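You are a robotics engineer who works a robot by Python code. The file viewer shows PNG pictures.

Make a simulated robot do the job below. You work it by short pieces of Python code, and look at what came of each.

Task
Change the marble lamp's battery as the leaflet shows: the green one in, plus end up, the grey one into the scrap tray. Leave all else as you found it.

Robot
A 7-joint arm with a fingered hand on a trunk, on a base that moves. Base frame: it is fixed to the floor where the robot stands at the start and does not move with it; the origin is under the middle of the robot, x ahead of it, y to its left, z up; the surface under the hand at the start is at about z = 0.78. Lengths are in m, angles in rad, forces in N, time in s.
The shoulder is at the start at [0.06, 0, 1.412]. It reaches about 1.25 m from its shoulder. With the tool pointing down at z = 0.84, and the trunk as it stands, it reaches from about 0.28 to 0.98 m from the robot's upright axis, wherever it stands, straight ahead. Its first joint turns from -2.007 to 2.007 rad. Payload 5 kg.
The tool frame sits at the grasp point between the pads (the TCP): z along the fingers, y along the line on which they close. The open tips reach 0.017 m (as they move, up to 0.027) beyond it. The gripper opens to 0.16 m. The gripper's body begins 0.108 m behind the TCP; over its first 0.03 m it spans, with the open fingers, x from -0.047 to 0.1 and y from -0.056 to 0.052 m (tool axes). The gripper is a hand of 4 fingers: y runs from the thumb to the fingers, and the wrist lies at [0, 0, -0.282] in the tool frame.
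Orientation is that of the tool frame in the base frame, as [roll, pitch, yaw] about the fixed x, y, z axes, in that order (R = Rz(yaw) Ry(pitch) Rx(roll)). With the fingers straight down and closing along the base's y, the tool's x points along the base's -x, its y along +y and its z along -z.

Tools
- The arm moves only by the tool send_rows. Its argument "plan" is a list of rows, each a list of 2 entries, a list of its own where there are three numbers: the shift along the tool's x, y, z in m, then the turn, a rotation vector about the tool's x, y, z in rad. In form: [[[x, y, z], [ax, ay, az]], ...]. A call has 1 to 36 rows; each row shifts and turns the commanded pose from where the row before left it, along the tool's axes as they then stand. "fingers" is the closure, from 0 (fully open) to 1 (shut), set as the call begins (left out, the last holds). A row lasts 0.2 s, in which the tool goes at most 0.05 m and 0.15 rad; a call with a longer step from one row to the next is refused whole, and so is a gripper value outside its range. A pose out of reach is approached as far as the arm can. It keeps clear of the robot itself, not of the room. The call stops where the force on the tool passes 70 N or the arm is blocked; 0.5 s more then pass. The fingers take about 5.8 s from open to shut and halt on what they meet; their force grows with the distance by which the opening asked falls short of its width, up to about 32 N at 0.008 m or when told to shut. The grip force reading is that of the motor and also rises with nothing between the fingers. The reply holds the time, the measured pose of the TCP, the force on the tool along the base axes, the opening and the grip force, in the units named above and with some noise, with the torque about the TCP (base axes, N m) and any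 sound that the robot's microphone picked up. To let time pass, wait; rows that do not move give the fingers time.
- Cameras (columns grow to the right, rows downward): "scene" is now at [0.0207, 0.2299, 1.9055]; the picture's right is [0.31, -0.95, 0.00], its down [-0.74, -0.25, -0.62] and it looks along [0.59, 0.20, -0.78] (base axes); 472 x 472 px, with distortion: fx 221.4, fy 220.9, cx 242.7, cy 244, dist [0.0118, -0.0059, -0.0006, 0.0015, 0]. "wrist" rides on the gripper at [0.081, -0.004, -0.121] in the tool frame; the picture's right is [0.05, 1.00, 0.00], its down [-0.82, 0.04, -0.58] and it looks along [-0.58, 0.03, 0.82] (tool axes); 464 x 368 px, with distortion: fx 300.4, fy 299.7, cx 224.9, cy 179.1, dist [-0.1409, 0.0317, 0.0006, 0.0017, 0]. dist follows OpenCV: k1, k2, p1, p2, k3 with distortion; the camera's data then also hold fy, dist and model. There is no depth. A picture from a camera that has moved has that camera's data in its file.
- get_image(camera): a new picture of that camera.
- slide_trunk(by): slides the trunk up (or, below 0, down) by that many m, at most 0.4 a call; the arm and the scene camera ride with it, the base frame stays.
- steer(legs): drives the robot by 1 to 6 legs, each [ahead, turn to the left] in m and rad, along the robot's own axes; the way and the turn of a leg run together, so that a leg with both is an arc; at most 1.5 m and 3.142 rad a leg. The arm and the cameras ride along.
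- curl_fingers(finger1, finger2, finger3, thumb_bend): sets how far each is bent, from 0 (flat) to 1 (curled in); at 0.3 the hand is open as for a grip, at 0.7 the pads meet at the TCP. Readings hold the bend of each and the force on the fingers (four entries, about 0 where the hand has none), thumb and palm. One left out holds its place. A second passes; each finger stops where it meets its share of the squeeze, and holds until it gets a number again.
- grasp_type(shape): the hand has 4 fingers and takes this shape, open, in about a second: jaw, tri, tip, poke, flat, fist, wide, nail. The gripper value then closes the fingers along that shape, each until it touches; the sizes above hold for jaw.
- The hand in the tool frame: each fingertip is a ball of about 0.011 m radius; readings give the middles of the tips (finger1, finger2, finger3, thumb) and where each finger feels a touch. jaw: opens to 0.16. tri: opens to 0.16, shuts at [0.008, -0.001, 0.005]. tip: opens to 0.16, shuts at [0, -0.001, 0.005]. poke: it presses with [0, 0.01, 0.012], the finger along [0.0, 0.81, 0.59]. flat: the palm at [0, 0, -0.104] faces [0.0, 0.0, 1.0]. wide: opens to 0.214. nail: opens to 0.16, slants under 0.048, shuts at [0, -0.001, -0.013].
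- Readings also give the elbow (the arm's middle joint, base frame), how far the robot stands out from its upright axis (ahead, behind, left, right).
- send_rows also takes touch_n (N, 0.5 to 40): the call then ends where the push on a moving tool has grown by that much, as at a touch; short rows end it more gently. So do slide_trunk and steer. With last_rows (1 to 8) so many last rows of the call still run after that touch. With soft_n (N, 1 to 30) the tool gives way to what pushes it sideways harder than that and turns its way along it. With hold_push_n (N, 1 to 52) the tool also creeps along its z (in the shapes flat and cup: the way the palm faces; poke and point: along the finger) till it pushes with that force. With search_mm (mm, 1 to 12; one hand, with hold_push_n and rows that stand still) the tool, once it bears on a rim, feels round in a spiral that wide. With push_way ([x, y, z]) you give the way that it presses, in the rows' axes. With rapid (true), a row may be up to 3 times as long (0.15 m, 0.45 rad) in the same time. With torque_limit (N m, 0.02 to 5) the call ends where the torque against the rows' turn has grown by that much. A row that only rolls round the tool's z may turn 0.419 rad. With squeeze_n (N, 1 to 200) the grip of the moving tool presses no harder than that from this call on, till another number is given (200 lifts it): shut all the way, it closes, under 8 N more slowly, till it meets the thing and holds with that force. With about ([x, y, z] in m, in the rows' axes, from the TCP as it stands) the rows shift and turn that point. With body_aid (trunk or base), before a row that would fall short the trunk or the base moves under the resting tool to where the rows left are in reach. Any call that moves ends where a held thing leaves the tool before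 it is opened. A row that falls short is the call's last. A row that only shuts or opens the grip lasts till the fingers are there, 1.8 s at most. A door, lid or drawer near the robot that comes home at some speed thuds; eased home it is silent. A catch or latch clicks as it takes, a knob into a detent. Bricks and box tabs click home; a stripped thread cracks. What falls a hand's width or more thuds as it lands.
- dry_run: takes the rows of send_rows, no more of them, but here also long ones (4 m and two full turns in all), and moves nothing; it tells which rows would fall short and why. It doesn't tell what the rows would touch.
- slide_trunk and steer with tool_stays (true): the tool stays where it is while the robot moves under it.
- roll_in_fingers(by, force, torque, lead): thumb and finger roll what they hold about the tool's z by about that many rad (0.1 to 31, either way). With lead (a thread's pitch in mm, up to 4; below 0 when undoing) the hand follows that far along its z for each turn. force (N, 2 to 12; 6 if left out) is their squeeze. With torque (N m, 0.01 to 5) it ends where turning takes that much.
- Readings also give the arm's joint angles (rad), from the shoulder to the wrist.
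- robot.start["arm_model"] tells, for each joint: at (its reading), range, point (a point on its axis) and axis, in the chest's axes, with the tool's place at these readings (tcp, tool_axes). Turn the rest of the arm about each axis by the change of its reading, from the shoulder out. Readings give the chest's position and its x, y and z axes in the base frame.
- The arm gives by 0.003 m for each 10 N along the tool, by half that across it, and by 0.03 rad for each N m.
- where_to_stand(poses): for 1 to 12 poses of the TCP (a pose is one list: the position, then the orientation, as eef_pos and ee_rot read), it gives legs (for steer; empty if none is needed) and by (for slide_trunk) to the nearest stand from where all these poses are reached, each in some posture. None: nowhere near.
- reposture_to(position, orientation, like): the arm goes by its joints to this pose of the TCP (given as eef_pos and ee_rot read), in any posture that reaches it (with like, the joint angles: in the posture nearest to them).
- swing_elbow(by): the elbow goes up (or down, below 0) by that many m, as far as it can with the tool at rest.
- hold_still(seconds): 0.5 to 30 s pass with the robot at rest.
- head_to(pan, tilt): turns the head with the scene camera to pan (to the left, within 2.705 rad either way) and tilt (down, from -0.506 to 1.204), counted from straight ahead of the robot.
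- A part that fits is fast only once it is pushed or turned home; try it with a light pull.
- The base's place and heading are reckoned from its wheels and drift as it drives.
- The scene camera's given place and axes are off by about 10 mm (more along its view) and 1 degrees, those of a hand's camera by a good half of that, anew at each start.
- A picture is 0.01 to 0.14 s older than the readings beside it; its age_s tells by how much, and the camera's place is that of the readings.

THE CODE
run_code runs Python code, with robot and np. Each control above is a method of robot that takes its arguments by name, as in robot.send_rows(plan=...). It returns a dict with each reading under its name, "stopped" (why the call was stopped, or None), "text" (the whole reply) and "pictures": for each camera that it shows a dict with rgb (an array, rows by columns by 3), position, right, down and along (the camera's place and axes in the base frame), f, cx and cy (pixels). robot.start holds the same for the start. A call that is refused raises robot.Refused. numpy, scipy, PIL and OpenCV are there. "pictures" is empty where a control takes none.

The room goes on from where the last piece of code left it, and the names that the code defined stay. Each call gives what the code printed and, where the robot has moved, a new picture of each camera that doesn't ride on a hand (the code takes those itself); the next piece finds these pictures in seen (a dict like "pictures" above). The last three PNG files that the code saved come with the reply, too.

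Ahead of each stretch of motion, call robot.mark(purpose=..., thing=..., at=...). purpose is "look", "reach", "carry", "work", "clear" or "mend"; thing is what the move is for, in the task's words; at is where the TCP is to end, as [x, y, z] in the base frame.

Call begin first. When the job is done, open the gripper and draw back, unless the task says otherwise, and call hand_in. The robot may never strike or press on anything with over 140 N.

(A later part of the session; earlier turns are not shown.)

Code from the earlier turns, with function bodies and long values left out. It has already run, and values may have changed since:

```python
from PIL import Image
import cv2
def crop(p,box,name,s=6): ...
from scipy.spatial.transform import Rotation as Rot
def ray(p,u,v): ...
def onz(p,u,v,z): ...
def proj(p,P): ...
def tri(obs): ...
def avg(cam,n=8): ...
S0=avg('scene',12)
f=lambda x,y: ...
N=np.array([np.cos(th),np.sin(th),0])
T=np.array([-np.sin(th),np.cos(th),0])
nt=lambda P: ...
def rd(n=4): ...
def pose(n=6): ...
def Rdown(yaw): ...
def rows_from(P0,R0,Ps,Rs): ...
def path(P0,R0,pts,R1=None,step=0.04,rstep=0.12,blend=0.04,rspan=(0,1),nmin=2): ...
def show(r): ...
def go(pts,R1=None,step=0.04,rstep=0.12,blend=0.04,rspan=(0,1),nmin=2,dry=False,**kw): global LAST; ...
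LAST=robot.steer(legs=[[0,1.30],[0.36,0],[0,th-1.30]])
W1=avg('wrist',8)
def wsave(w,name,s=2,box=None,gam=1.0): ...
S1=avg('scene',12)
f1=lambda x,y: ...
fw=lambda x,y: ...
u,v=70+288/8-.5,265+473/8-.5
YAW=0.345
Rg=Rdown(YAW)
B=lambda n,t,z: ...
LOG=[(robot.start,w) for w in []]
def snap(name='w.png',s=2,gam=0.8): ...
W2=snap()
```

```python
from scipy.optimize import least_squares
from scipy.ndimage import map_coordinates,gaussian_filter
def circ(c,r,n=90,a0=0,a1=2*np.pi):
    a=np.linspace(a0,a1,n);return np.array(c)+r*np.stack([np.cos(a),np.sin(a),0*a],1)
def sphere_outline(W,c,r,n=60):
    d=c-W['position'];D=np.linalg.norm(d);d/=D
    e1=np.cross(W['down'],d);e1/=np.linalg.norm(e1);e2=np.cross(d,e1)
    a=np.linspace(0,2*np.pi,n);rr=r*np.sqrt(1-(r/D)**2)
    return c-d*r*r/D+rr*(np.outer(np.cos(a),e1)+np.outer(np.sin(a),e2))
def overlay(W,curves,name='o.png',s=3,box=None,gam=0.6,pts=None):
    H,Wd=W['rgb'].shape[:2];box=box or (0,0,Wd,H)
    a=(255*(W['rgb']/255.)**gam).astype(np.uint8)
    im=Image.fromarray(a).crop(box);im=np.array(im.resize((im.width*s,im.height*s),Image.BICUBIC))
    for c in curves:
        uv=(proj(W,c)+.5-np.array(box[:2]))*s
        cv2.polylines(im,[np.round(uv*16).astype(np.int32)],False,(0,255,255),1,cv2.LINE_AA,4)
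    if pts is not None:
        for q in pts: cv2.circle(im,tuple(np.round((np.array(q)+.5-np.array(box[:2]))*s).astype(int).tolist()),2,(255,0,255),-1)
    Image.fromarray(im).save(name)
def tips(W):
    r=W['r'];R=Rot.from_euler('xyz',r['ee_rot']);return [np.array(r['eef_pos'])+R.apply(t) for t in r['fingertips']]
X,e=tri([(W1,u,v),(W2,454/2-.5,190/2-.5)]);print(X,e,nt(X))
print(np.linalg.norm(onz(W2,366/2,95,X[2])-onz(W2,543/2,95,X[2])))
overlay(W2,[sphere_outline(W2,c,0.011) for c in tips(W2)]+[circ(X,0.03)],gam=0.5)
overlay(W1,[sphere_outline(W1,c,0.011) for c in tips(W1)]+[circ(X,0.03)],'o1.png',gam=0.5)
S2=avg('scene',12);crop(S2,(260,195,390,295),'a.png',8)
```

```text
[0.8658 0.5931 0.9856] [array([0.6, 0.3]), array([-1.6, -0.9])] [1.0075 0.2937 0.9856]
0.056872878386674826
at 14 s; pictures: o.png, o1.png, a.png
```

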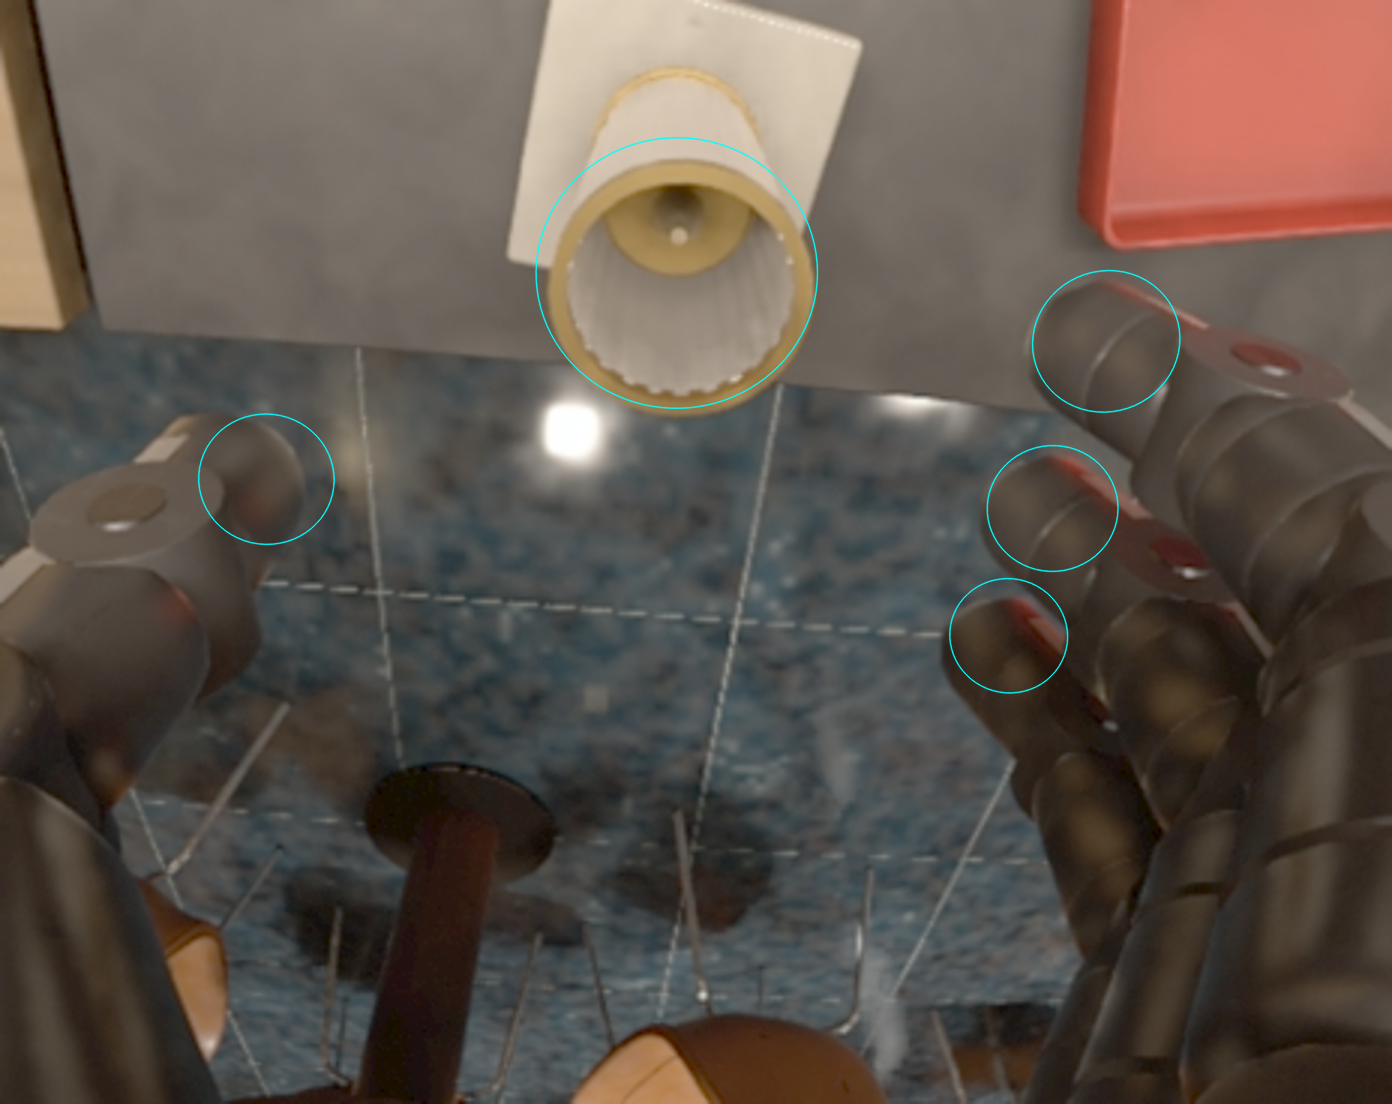

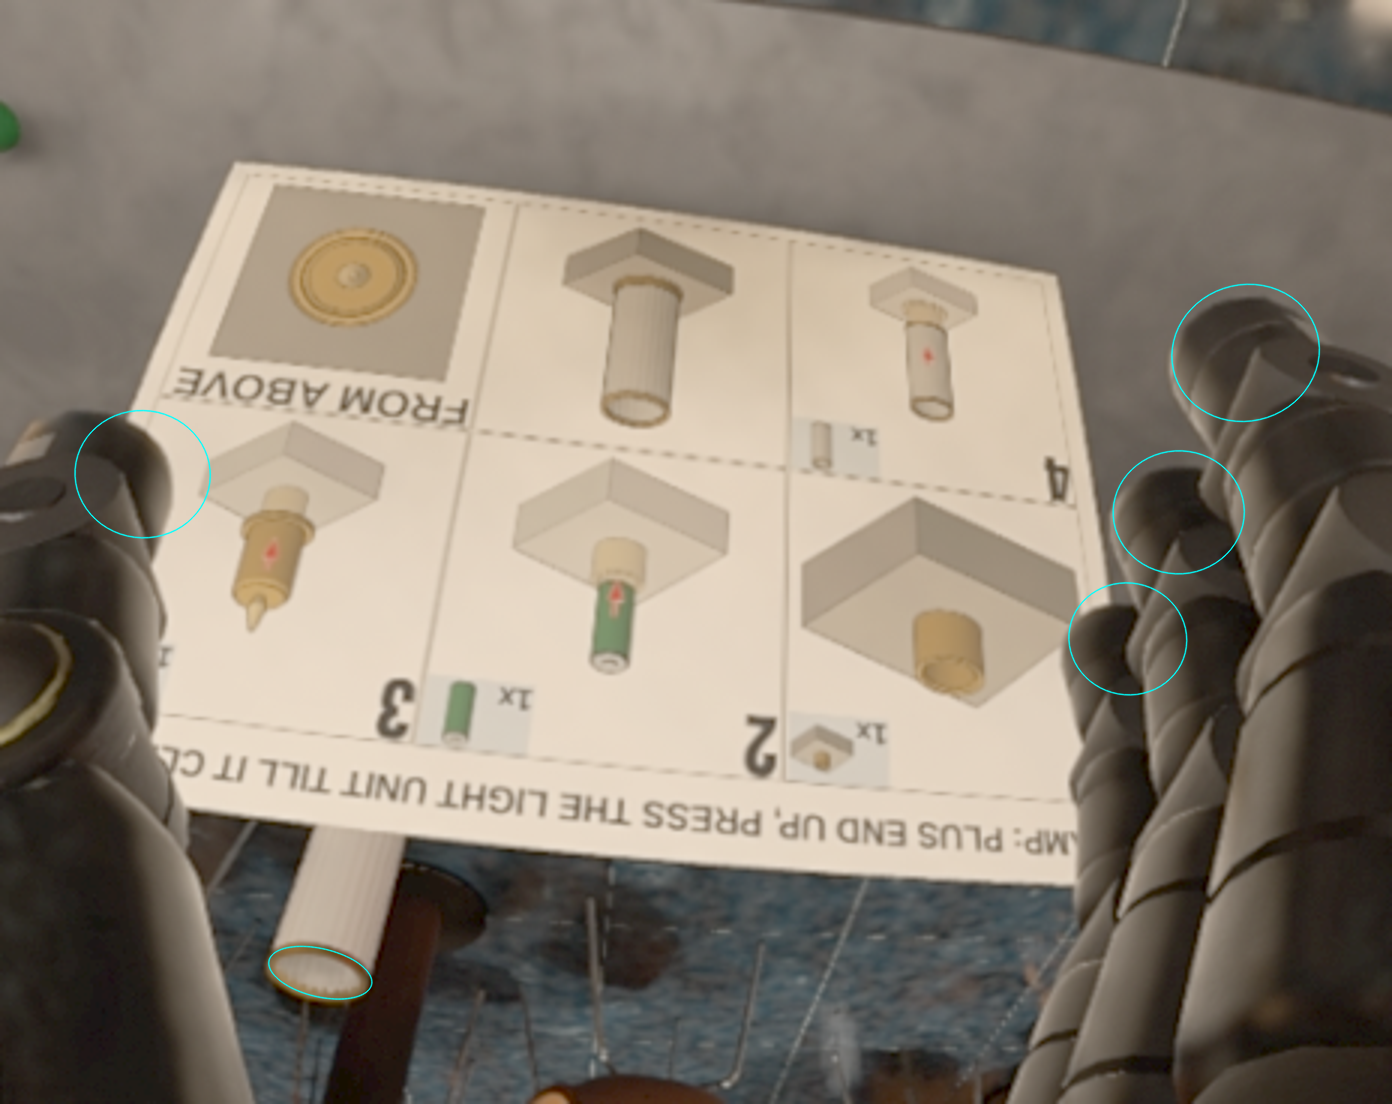

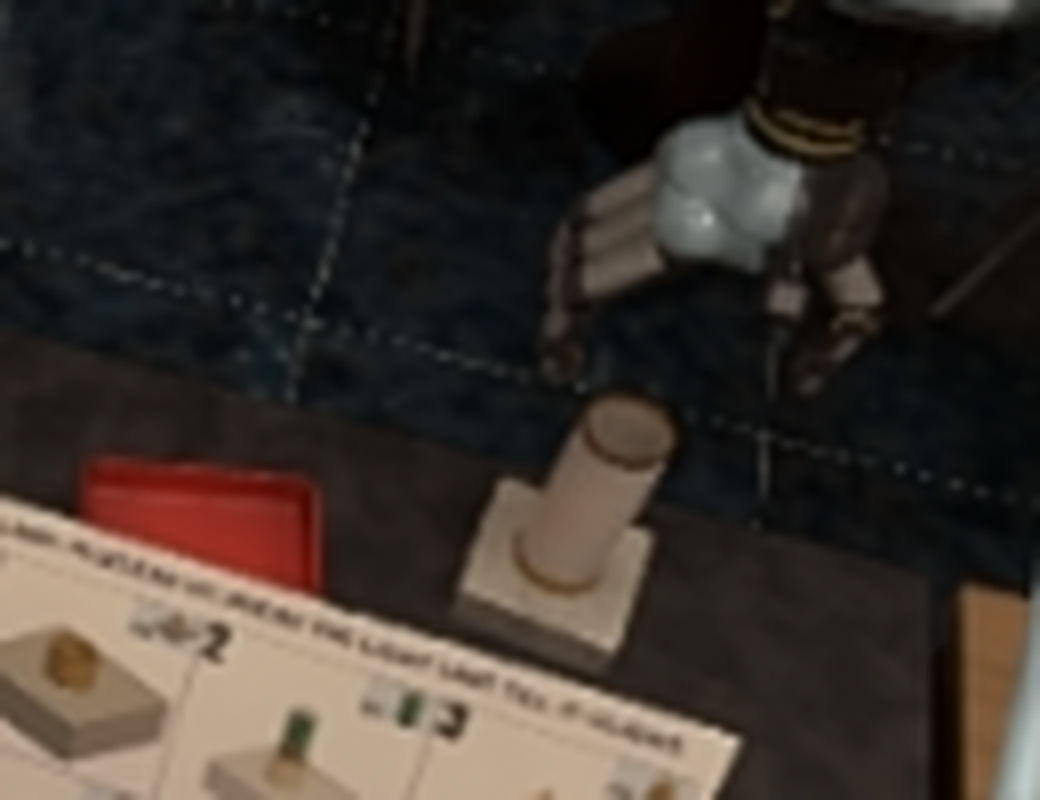

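```python
robot.mark(purpose='reach',thing="the marble lamp's shade",at=[0.866,0.5965,0.957])
go([[0.866,0.5965,1.01],[0.866,0.5965,0.957]],Rg,step=0.025,blend=0.02,fingers=0.45)
W3=snap()
overlay(W3,[sphere_outline(W3,c,0.011) for c in tips(W3)]+[circ(X,0.0285)],gam=0.5)
```

```text
stopped None | time_s 15.8 | eef_pos [0.8647, 0.5961, 0.9563] | ee_rot [-3.141, -0.001, -2.797] | wrist_force [0.0, -0.1, -0.1] | torque [0.0, -0.01, 0.01] | gripper_width 0.0877 | grip_force 0.0 | finger forces [0.0, 0.1, 0.0, 0.0, 0.0, 0.0] | fingertips [[0.0299, 0.0545, 0.0065], [-0.0003, 0.0539, 0.0061], [-0.0307, 0.0541, 0.006], [0.0006, -0.0569, 0.0037]] | 
  > joints allow a turn about the tool's z of: [5.236, -2.094]
cam [0.7911 0.5663 1.0781] in tool [ 0.0795 -0.0033 -0.1217] [-0.5751  0.0309  0.8175]
at 16 s; pictures: scene, w.png, o.png
```

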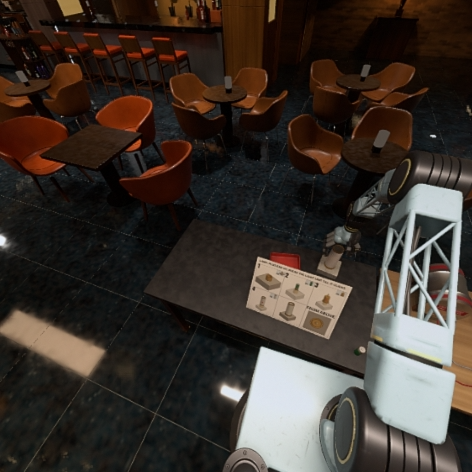

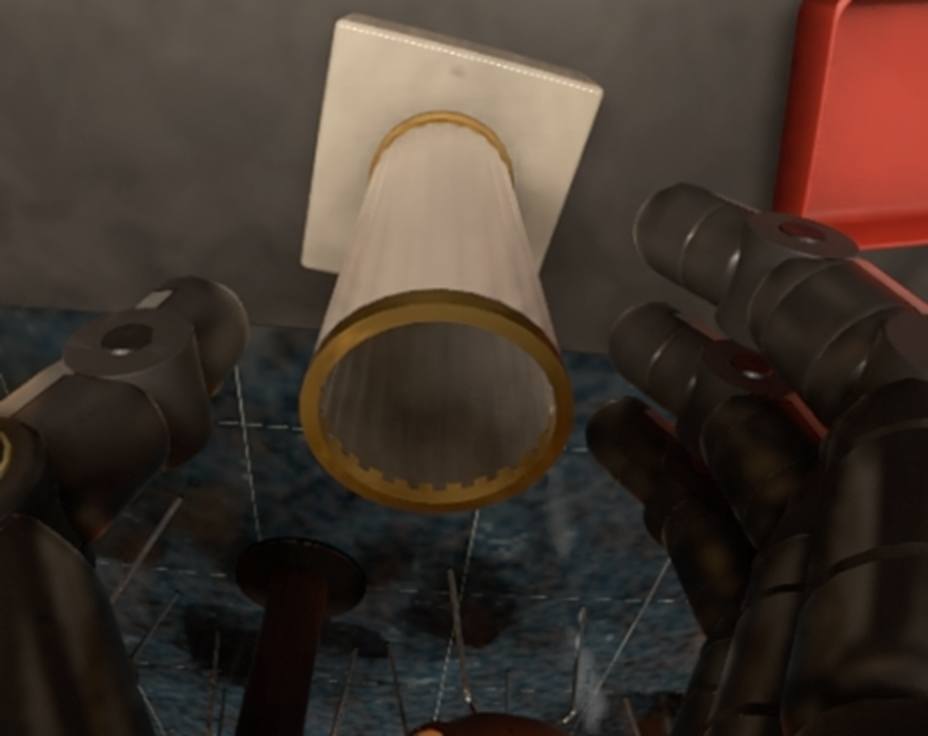

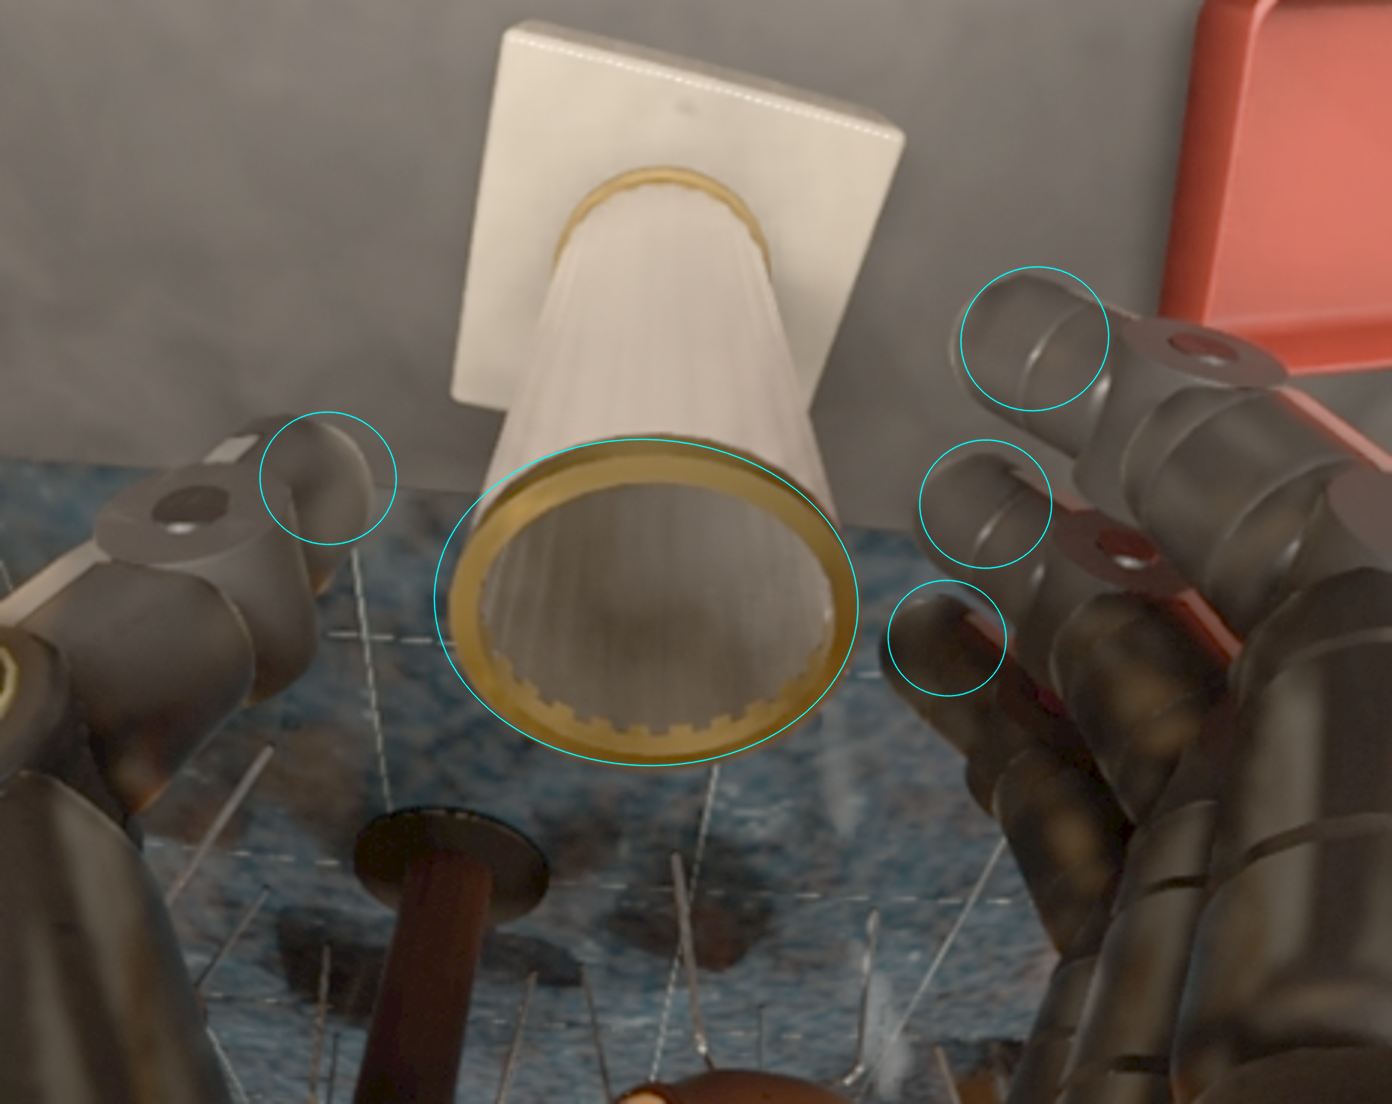

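```python
Z=[[0,0,0],[0,0,0]]
def grip(v,n=1,**kw):
    global LAST
    LAST=robot.send_rows(plan=[Z]*n,fingers=v,**kw);show(LAST);return LAST
grip(1,1,squeeze_n=8)
print(LAST['text'])
W4=snap()
overlay(W4,[sphere_outline(W4,c,0.011) for c in tips(W4)]+[circ(X,0.0285)],gam=0.5)
```

```text
stopped None | time_s 19.7 | eef_pos [0.865, 0.596, 0.9565] | ee_rot [3.14, -0.001, -2.797] | wrist_force [-0.6, 1.0, -0.2] | torque [0.1, 0.06, 0.04] | gripper_width 0.0408 | grip_force 8.4 | finger forces [2.3, 2.7, 2.8, 0.0, 6.4, 0.0] | fingertips [[0.03, 0.0106, 0.0063], [0.0002, 0.0362, 0.0068], [-0.0299, 0.028, 0.0058], [-0.0005, -0.0391, 0.0031]] | 
  > mean force: [-0.03, 0.3, 0.09]
  > touch: [[0.0214, 0.0062, 0.0057], [-0.001, 0.028, 0.0065], [-0.024, 0.0212, 0.0056], [0.0003, -0.0289, 0.0037]]
  > joints allow a turn about the tool's z of: [5.236, -2.094]
time_s: 19.7
eef_pos: [0.865, 0.596, 0.9565]
ee_rot: [3.14, -0.001, -2.797]
wrist_force: [-0.6, 1.0, -0.2]
mean force: [-0.03, 0.3, 0.09]
torque: [0.1, 0.06, 0.04]
gripper_width: 0.0408
grip_force: 8.4
shape: jaw
bend: [0.7, 0.57, 0.61, 0.57]
finger forces: [2.3, 2.7, 2.8, 0.0, 6.4, 0.0]
fingertips: [[0.03, 0.0106, 0.0063], [0.0002, 0.0362, 0.0068], [-0.0299, 0.028, 0.0058], [-0.0005, -0.0391, 0.0031]]
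touch: [[0.0214, 0.0062, 0.0057], [-0.001, 0.028, 0.0065], [-0.024, 0.0212, 0.0056], [0.0003, -0.0289, 0.0037]]
joint angles: [0.065, 1.107, 0.035, 1.442, -0.054, 0.595, -1.574]
elbow: [0.5896, 0.4992, 1.5959]
joints allow a turn about the tool's z of: [5.236, -2.094]
trunk travel left (down, up): [-0.767, 0.223]
robot x, y, heading: [0.0801, 0.3477, 0.348]
stands out: [0.873, 0.31, 0.354, 0.35]
chest position: [0.0837, 0.3486, 1.4109]
chest axes: [[0.9408, 0.339, -0.0002], [-0.339, 0.9408, -0.0001], [0.0001, 0.0002, 1.0]]
head pan, tilt: [0.319, 0.901]
cam [0.7913 0.5659 1.0783] in tool [ 0.0797 -0.0032 -0.1217] [-0.5761  0.0304  0.8169]
at 20 s; pictures: scene, w.png, o.png
```

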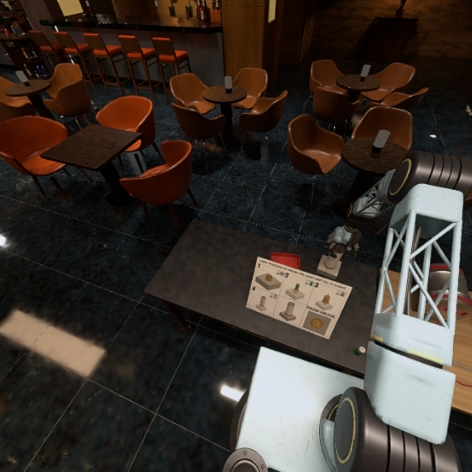

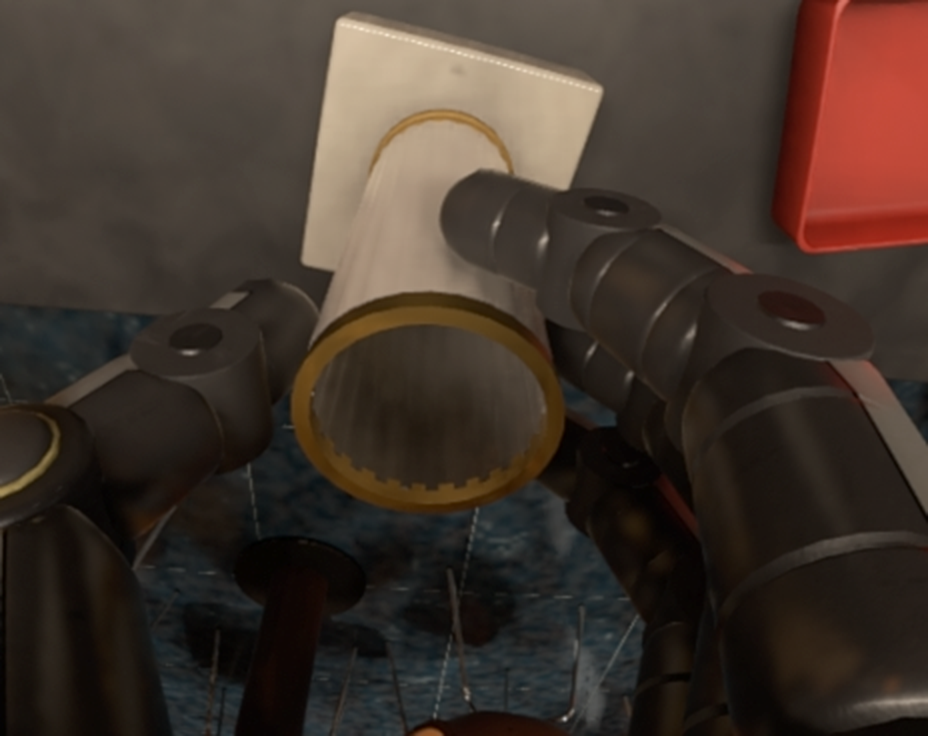

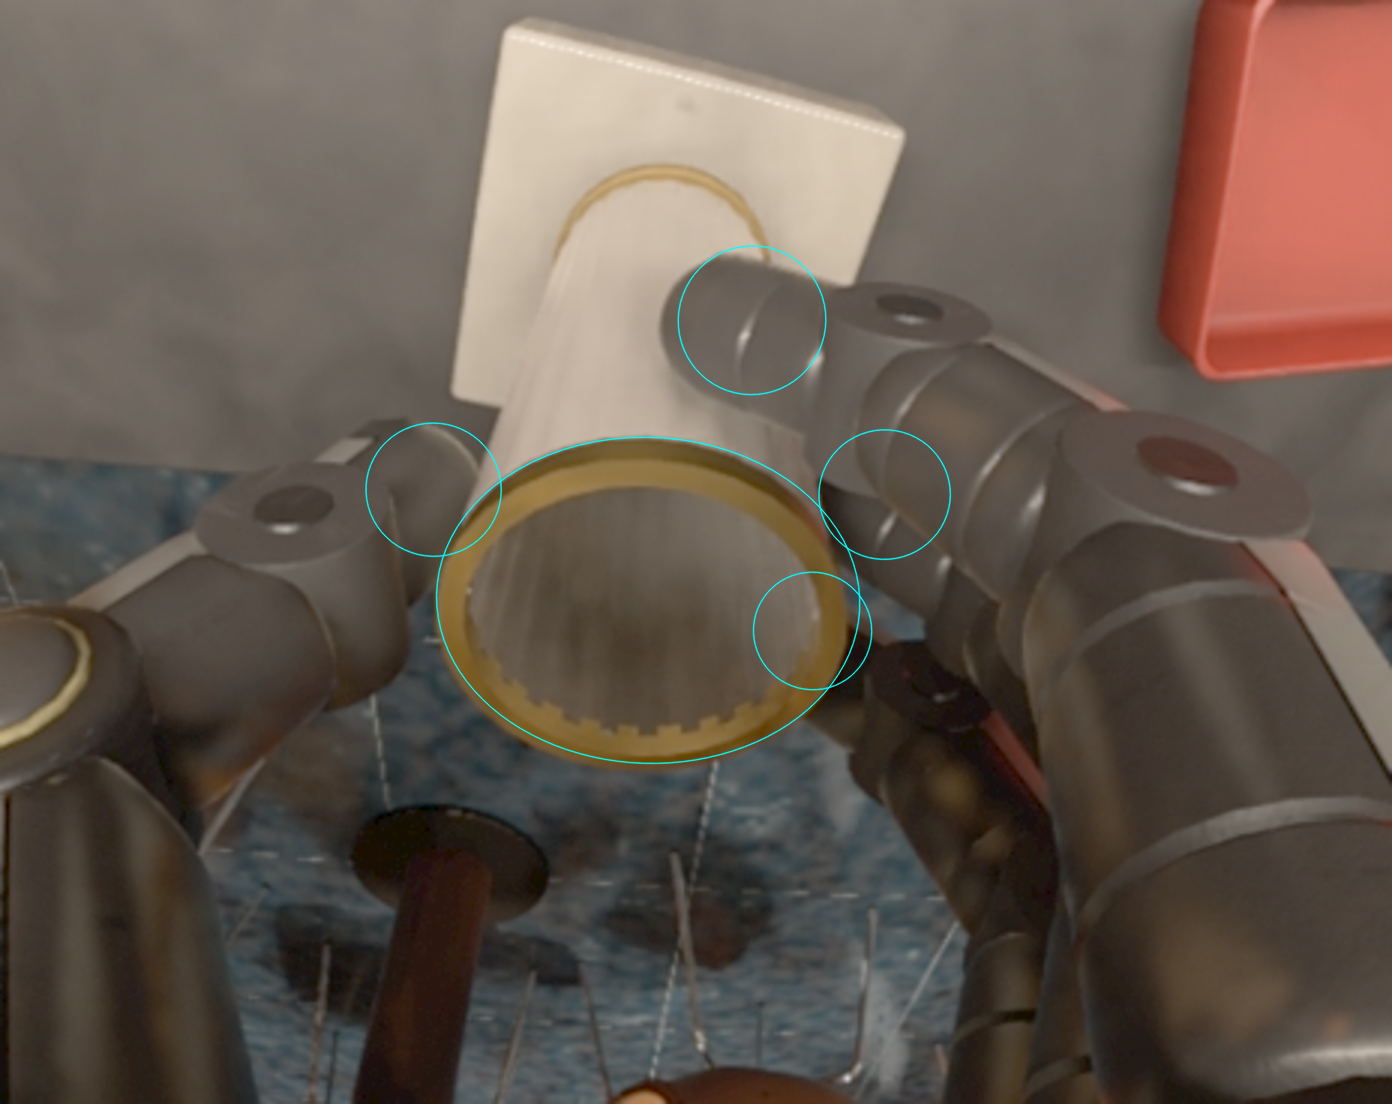

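```python
def fitcirc(pts):
    pts=np.array(pts)[:,:2]
    s=least_squares(lambda x:np.linalg.norm(pts-x[:2],axis=1)-x[2],[0,0,0.03]);return s.x,s.fun
print(fitcirc(LAST['fingertips']))
def edges(W,c,r,a0,a1,n=40,w=4,chan=None,sign=0):
    # subpixel edge points near the projected circle; angles counted from the heading
    img=(W['rgb']/255.)**1.0
    if chan is not None: img=chan(img)[...,None]
    a0+=YAW;a1+=YAW
    uv=proj(W,circ(c,r,n,a0,a1));uv2=proj(W,circ(c,r,n,a0+1e-3,a1+1e-3));cc=proj(W,c)[0]
    out=[]
    for q,q2 in zip(uv,uv2):
        t=q2-q;nn=np.array([t[1],-t[0]]);nn/=np.linalg.norm(nn)
        if nn@(q-cc)<0: nn=-nn
        s=np.arange(-w,w+.01,.1);L=q+np.outer(s,nn)
        pr=np.stack([gaussian_filter(map_coordinates(img[...,k],[L[:,1],L[:,0]],order=3,mode='nearest'),4,order=1,mode='nearest') for k in range(img.shape[2])],1)
        g=np.linalg.norm(pr,axis=1) if sign==0 else sign*pr.sum(1)
        out.append(L[np.argmax(g)])
    return np.array(out)
yel=lambda im:im[...,0]-im[...,2]
X0=np.array([0.866,0.594,0.984])
E={1:edges(W1,X0,0.028,-1.5,1.5,chan=yel,sign=-1),2:edges(W2,X0,0.028,-1.5,1.5,chan=yel,sign=-1),3:edges(W3,X0,0.028,-1.5,1.5,chan=yel,sign=-1),4:edges(W4,X0-0.0015*T,0.028,-1.5,1.5,chan=yel,sign=-1)}
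Ei={2:edges(W2,X0,0.024,1.8,4.5,chan=yel,sign=1),3:edges(W3,X0,0.024,1.8,4.5,chan=yel,sign=1),4:edges(W4,X0-0.0015*T,0.024,1.8,4.5,chan=yel,sign=1)}
def cres(W,pts,c,r):
    K=np.array([[W['f'],0,W['cx']],[0,W['fy'],W['cy']],[0,0,1]])
    xy=cv2.undistortPoints(np.array(pts,float)[:,None],K,np.array(W['dist'],float))[:,0]
    d=np.outer(xy[:,0],W['right'])+np.outer(xy[:,1],W['down'])+W['along']
    s=(c[2]-W['position'][2])/d[:,2];P=W['position']+d*s[:,None]
    return (np.linalg.norm(P[:,:2]-np.array(c[:2]),axis=1)-r)*W['f']/s
def corr(W,x):
    R=Rot.from_euler('xyz',W['r']['ee_rot']);q=dict(W);D=Rot.from_rotvec(R.apply(x[3:6]))
    q['position']=W['position']+R.apply(x[:3])
    for k in('right','down','along'):q[k]=D.apply(W[k])
    return q
p3=lambda x,y:(x/3-.5,y/3-.5)
R4=Rot.from_euler('xyz',W4['r']['ee_rot']);c4=np.array(W4['r']['eef_pos'])+R4.apply([-0.006,-0.0017,-0.024])
def res(x):
    C={k:corr(W,x) for k,W in {1:W1,2:W2,3:W3,4:W4}.items()}
    c=x[6:9];r=[x[:3]/0.005,x[3:6]/0.01]
    for k in (1,2,3): r.append(cres(C[k],E[k],c,x[9])*0.2)
    r.append(cres(C[3],Ei[3],c,x[10])*0.2)
    cc=np.r_[c4[:2],c[2]]
    r.append(cres(C[4],E[4],cc,x[9])*0.15);r.append(cres(C[4],Ei[4],cc,x[10])*0.15)
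    bx,by,bz,h,a=x[11:16]
    cor=lambda i,j:np.array([bx,by,bz])+h*(i*np.array([np.cos(a),np.sin(a),0])+j*np.array([-np.sin(a),np.cos(a),0]))
    for k,(i,j),uv in [(2,(-1,1),p3(864,42)),(2,(1,-1),p3(506,262)),(3,(-1,1),p3(907,139)),(3,(1,-1),p3(450,400)),(3,(-1,-1),p3(504,33))]:
        r.append(proj(C[k],cor(i,j))[0]-uv)
    r.append((x[11:13]-c[:2])/0.001)
    return np.concatenate(r)
s=least_squares(res,np.r_[np.zeros(6),X0,0.028,0.024,X0[:2],0.815,0.055,0.15],loss='soft_l1',x_scale=0.001)
print(s.x,s.cost,s.fun[-12:]);print(np.sqrt(np.diag(np.linalg.inv(s.jac.T@s.jac))))
CAL=s.x[:6];AX=s.x[11:13].copy()
C2,C3=corr(W2,CAL),corr(W3,CAL)
overlay(C3,[sphere_outline(C3,c,0.011) for c in tips(W3)]+[circ(s.x[6:9],s.x[9]),circ(s.x[11:14],0.028)],gam=0.5,pts=np.r_[E[3],Ei[3]])
overlay(C2,[circ(s.x[6:9],s.x[9])]+[circ([*AX,z],0.002) for z in (0.88,0.90,0.92)]+[circ([*AX,0.885],0.021)],'o1.png',6,(150,0,310,150),pts=E[2])
for n,uv,z in [('table BR',p3(102,330),.78),('table R',p3(38,0),.78),('table B',p3(1030,410),.78),('tray BR',p3(1112,246),.8),('tray B',p3(1390,226),.8)]: print(n,nt(onz(C2,*uv,z)))
print('tray FR',nt(onz(C3,*p3(1258,0),.8)),nt(tri([(C2,*p3(1112,246)),(C3,*p3(1207,377))])[0]))
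```

```text
(array([-0.006 , -0.0014,  0.038 ]), array([-0.0001,  0.0001, -0.0001,  0.    ]))
[-0.0044  0.0012 -0.     -0.0052  0.0062 -0.0036  0.8706  0.5984  0.9831
  0.0288  0.0242  0.8708  0.5981  0.8328  0.053   0.1548] 4.807389176152597 [-0.9506  0.8431  0.194  -0.4681  0.262  -0.4109  0.2185  1.0918  0.1629
 -0.6162  0.2413 -0.2213]
[0.0011 0.0007 0.005  0.0043 0.0025 0.004  0.0005 0.0006 0.0051 0.0005
 0.0006 0.0011 0.0009 0.0069 0.0009 0.0076]
table BR [1.1175 0.0285 0.78  ]
table R [0.9718 0.033  0.78  ]
table B [1.1275 0.4828 0.78  ]
tray BR [1.0378 0.4869 0.8   ]
tray B [1.0113 0.6148 0.8   ]
tray FR [0.923  0.4609 0.8   ] [1.0332 0.4767 0.8192]
at 20 s; pictures: o.png, o1.png
```

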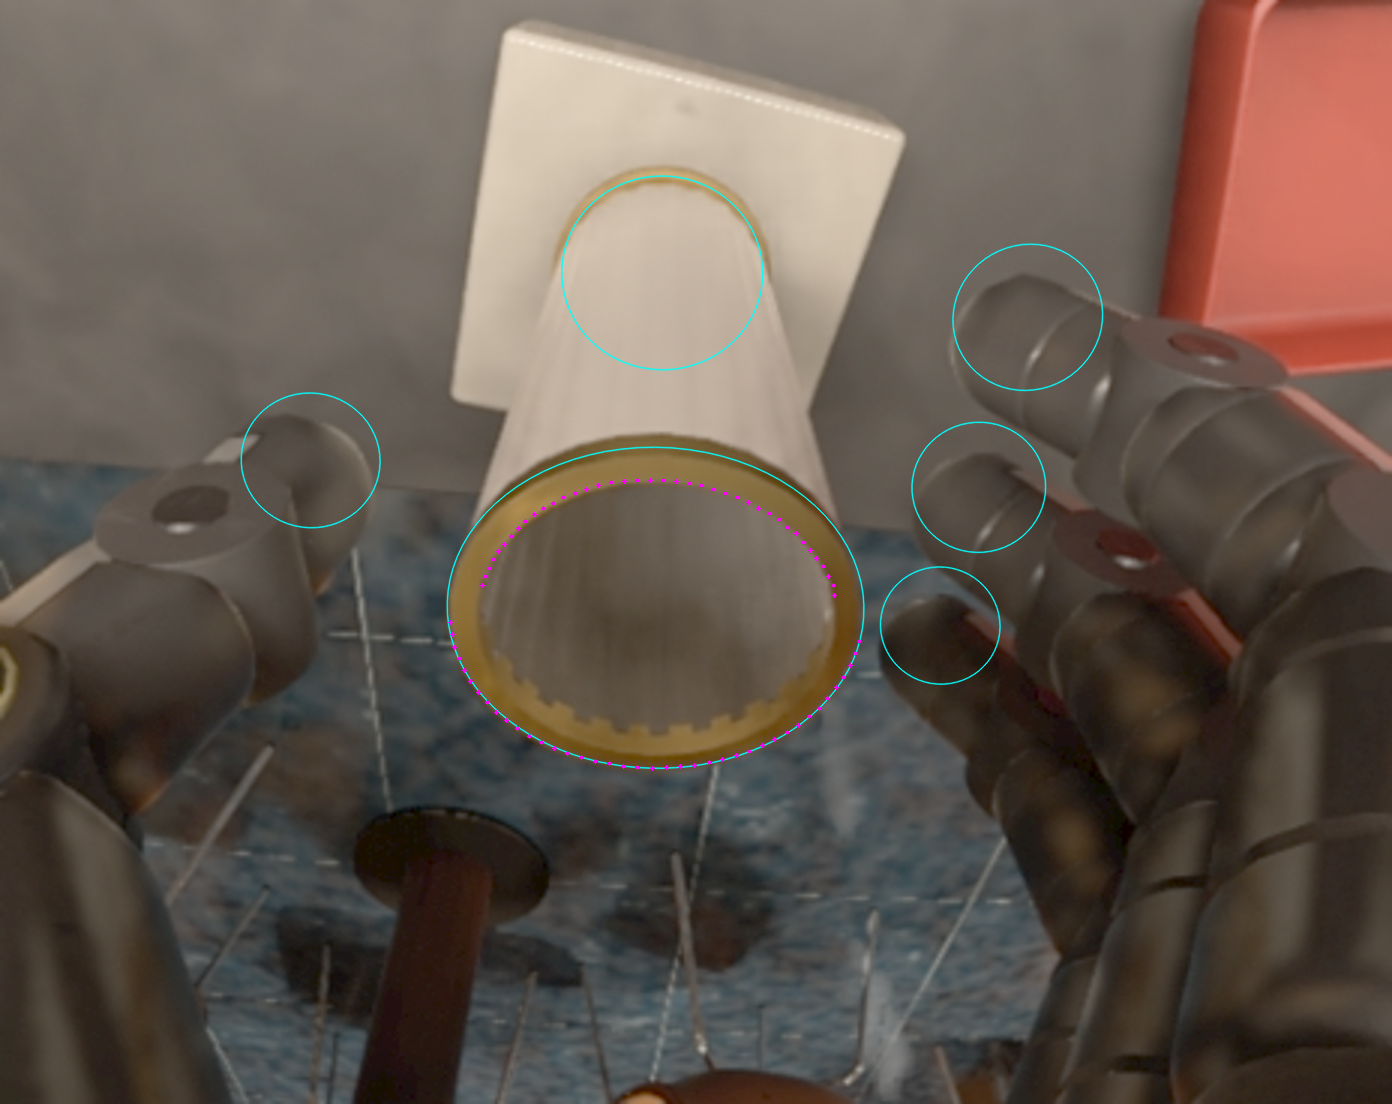

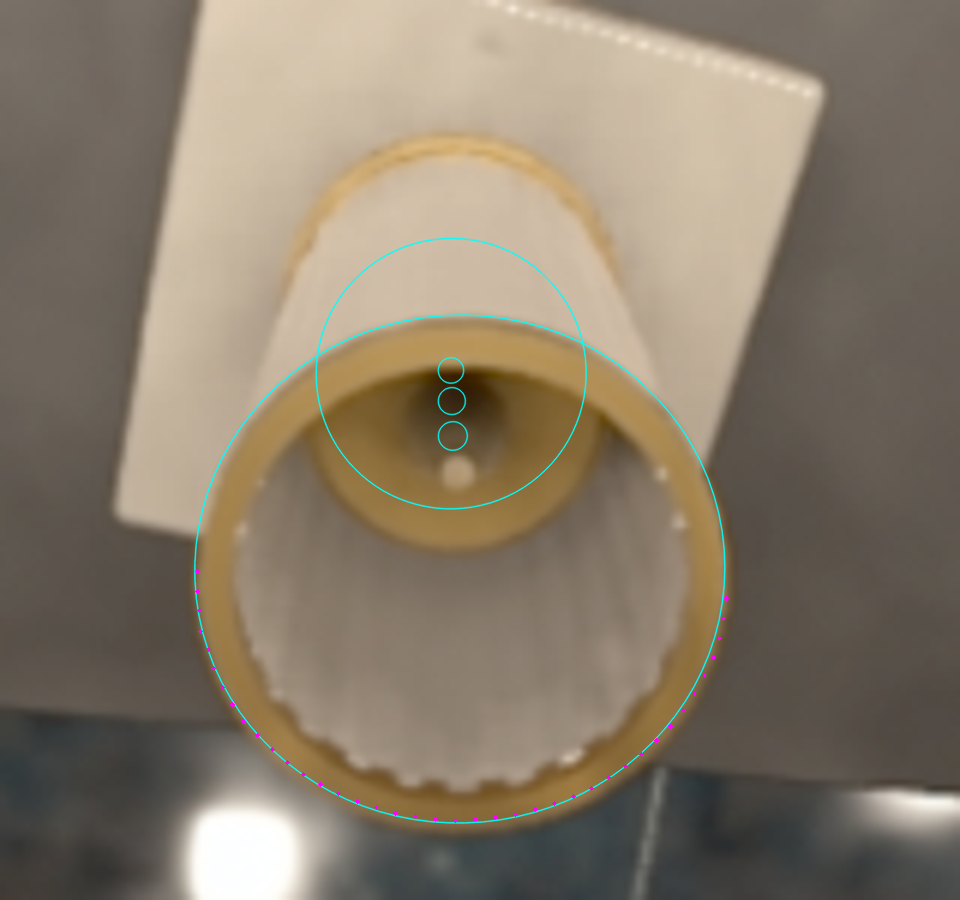

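```python
G_SH=np.array([0.865,0.596,0.9565])
HD=np.array([np.cos(YAW),np.sin(YAW),0]);HL=np.array([-np.sin(YAW),np.cos(YAW),0]);UP=np.array([0,0,1.])
P_SH=B(1.035,0.125,0.905)
robot.mark(purpose='carry',thing="the lamp's shade",at=P_SH.tolist())
def rel(d,steps,**kw):
    # steps: list of distances along base direction d
    global LAST
    dt=Rg.inv().apply(d)
    LAST=robot.send_rows(plan=[[(dt*s).tolist(),[0,0,0]] for s in steps],**kw);show(LAST);return LAST
r=rel(UP,[0.003,0.005,0.005],touch_n=7)
if r['stopped'] is None and r['wrist_force'][2]>-5:
    rel(UP,[0.01,0.02,0.025,0.025,0.025,0.012])
W5=snap()
```

```text
stopped None | time_s 20.7 | eef_pos [0.8651, 0.5971, 0.9702] | ee_rot [3.14, -0.001, -2.797] | wrist_force [-0.7, 0.8, -0.9] | torque [0.06, 0.01, 0.0] | gripper_width 0.0406 | grip_force 8.2 | finger forces [2.3, 2.4, 2.9, 0.1, 7.0, 0.0] | fingertips [[0.0299, 0.0097, 0.0071], [0.0003, 0.0365, 0.006], [-0.0298, 0.028, 0.0068], [0.0007, -0.0394, 0.0048]] | 
  > touch: [[0.0218, 0.0058, 0.007], [-0.0002, 0.0264, 0.0057], [-0.0242, 0.0209, 0.0067], [0.0001, -0.0291, 0.0046]]
  > joints allow a turn about the tool's z of: [5.236, -2.094]
stopped None | time_s 22.3 | eef_pos [0.8649, 0.5958, 1.0869] | ee_rot [-3.141, -0.001, -2.797] | wrist_force [-0.5, 0.9, -1.0] | torque [-0.01, 0.02, 0.0] | gripper_width 0.0406 | grip_force 8.2 | finger forces [2.3, 2.4, 2.9, 0.0, 7.4, 0.0] | fingertips [[0.0299, 0.0097, 0.0071], [0.0003, 0.0365, 0.006], [-0.0298, 0.028, 0.0068], [0.0007, -0.0394, 0.0048]] | 
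  > touch: [[0.022, 0.0064, 0.0075], [-0.0008, 0.0265, 0.006], [-0.0241, 0.0216, 0.0066], [-0.0009, -0.0283, 0.0043]]
  > joints allow a turn about the tool's z of: [5.236, -2.094]
cam [0.7932 0.5644 1.2097] in tool [ 0.0782 -0.0054 -0.1227] [-0.5762  0.0297  0.8168]
at 22 s; pictures: scene, w.png
```

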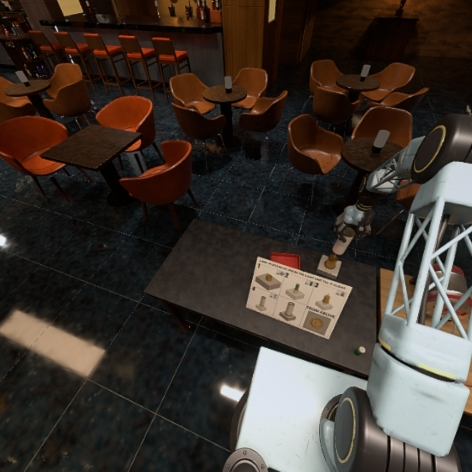

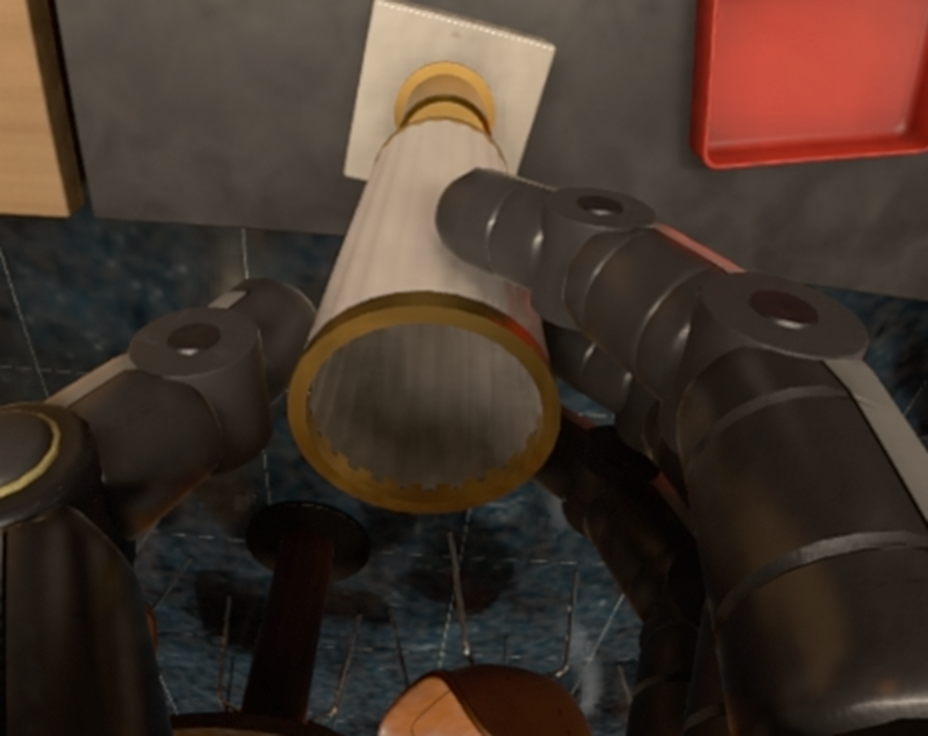

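```python
CAMT=np.array([0.0793,-0.0038,-0.1221])
def pose(n=1):
    w=robot.get_image(camera='wrist')['pictures']['wrist']
    R=Rot.from_euler('xyz',LAST['ee_rot'])
    P=0.5*(np.array(LAST['eef_pos'])+w['position']-R.apply(CAMT))
    return P,R
S3=avg('scene',8);crop(S3,(300,195,390,295),'a.png',8)
go([[P_SH[0],P_SH[1],1.10],[P_SH[0],P_SH[1],0.925]],Rg,blend=0.08,step=0.04)
W6=snap()
r=rel(-UP,[0.004]*10,touch_n=2.5)
W7=snap('w2.png')
```

```text
stopped None | time_s 24.8 | eef_pos [0.9451, 0.4424, 0.9231] | ee_rot [-3.141, 0.003, -2.797] | wrist_force [0.1, 0.0, -0.1] | torque [0.0, 0.0, 0.01] | gripper_width 0.0406 | grip_force 8.5 | finger forces [2.3, 2.3, 2.9, 0.0, 7.5, 0.0] | fingertips [[0.0299, 0.0097, 0.0071], [0.0003, 0.0365, 0.006], [-0.0298, 0.028, 0.0068], [0.0007, -0.0394, 0.0048]] | 
  > touch: [[0.0224, 0.007, 0.0067], [-0.0005, 0.0273, 0.0064], [-0.0251, 0.0203, 0.007], [-0.0001, -0.029, 0.0044]]
  > joints allow a turn about the tool's z of: [5.411, -1.745]
cam [0.8698 0.4118 1.0451] in tool [ 0.0808 -0.0034 -0.1222] [-0.5771  0.0311  0.8161]
stopped stopped in row 5: the force on the tool changed by as much as was asked; the commanded pose now lies on the row's line, as far along as the tool got | time_s 26.3 | eef_pos [0.9442, 0.4425, 0.9113] | ee_rot [-3.139, 0.003, -2.797] | wrist_force [-1.1, 0.3, -0.3] | torque [-0.01, -0.01, 0.0] | gripper_width 0.0406 | grip_force 7.5 | finger forces [2.4, 2.5, 3.1, 0.0, 7.5, 0.0] | fingertips [[0.0299, 0.0097, 0.0071], [0.0003, 0.0365, 0.006], [-0.0298, 0.028, 0.0068], [0.0007, -0.0394, 0.0048]] | 
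  > touch: [[0.0211, 0.006, 0.0069], [-0.001, 0.0263, 0.006], [-0.024, 0.0212, 0.0061], [0.0004, -0.0293, 0.0042]]
  > joints allow a turn about the tool's z of: [5.411, -1.745]
  > stopped in row 5: the force on the tool changed by as much as was asked; the commanded pose now lies on the row's line, as far along as the tool got
cam [0.8707 0.4107 1.0321] in tool [ 0.0796 -0.0054 -0.121 ] [-0.5781  0.031   0.8154]
at 26 s; pictures: scene, a.png, w.png, w2.png
```

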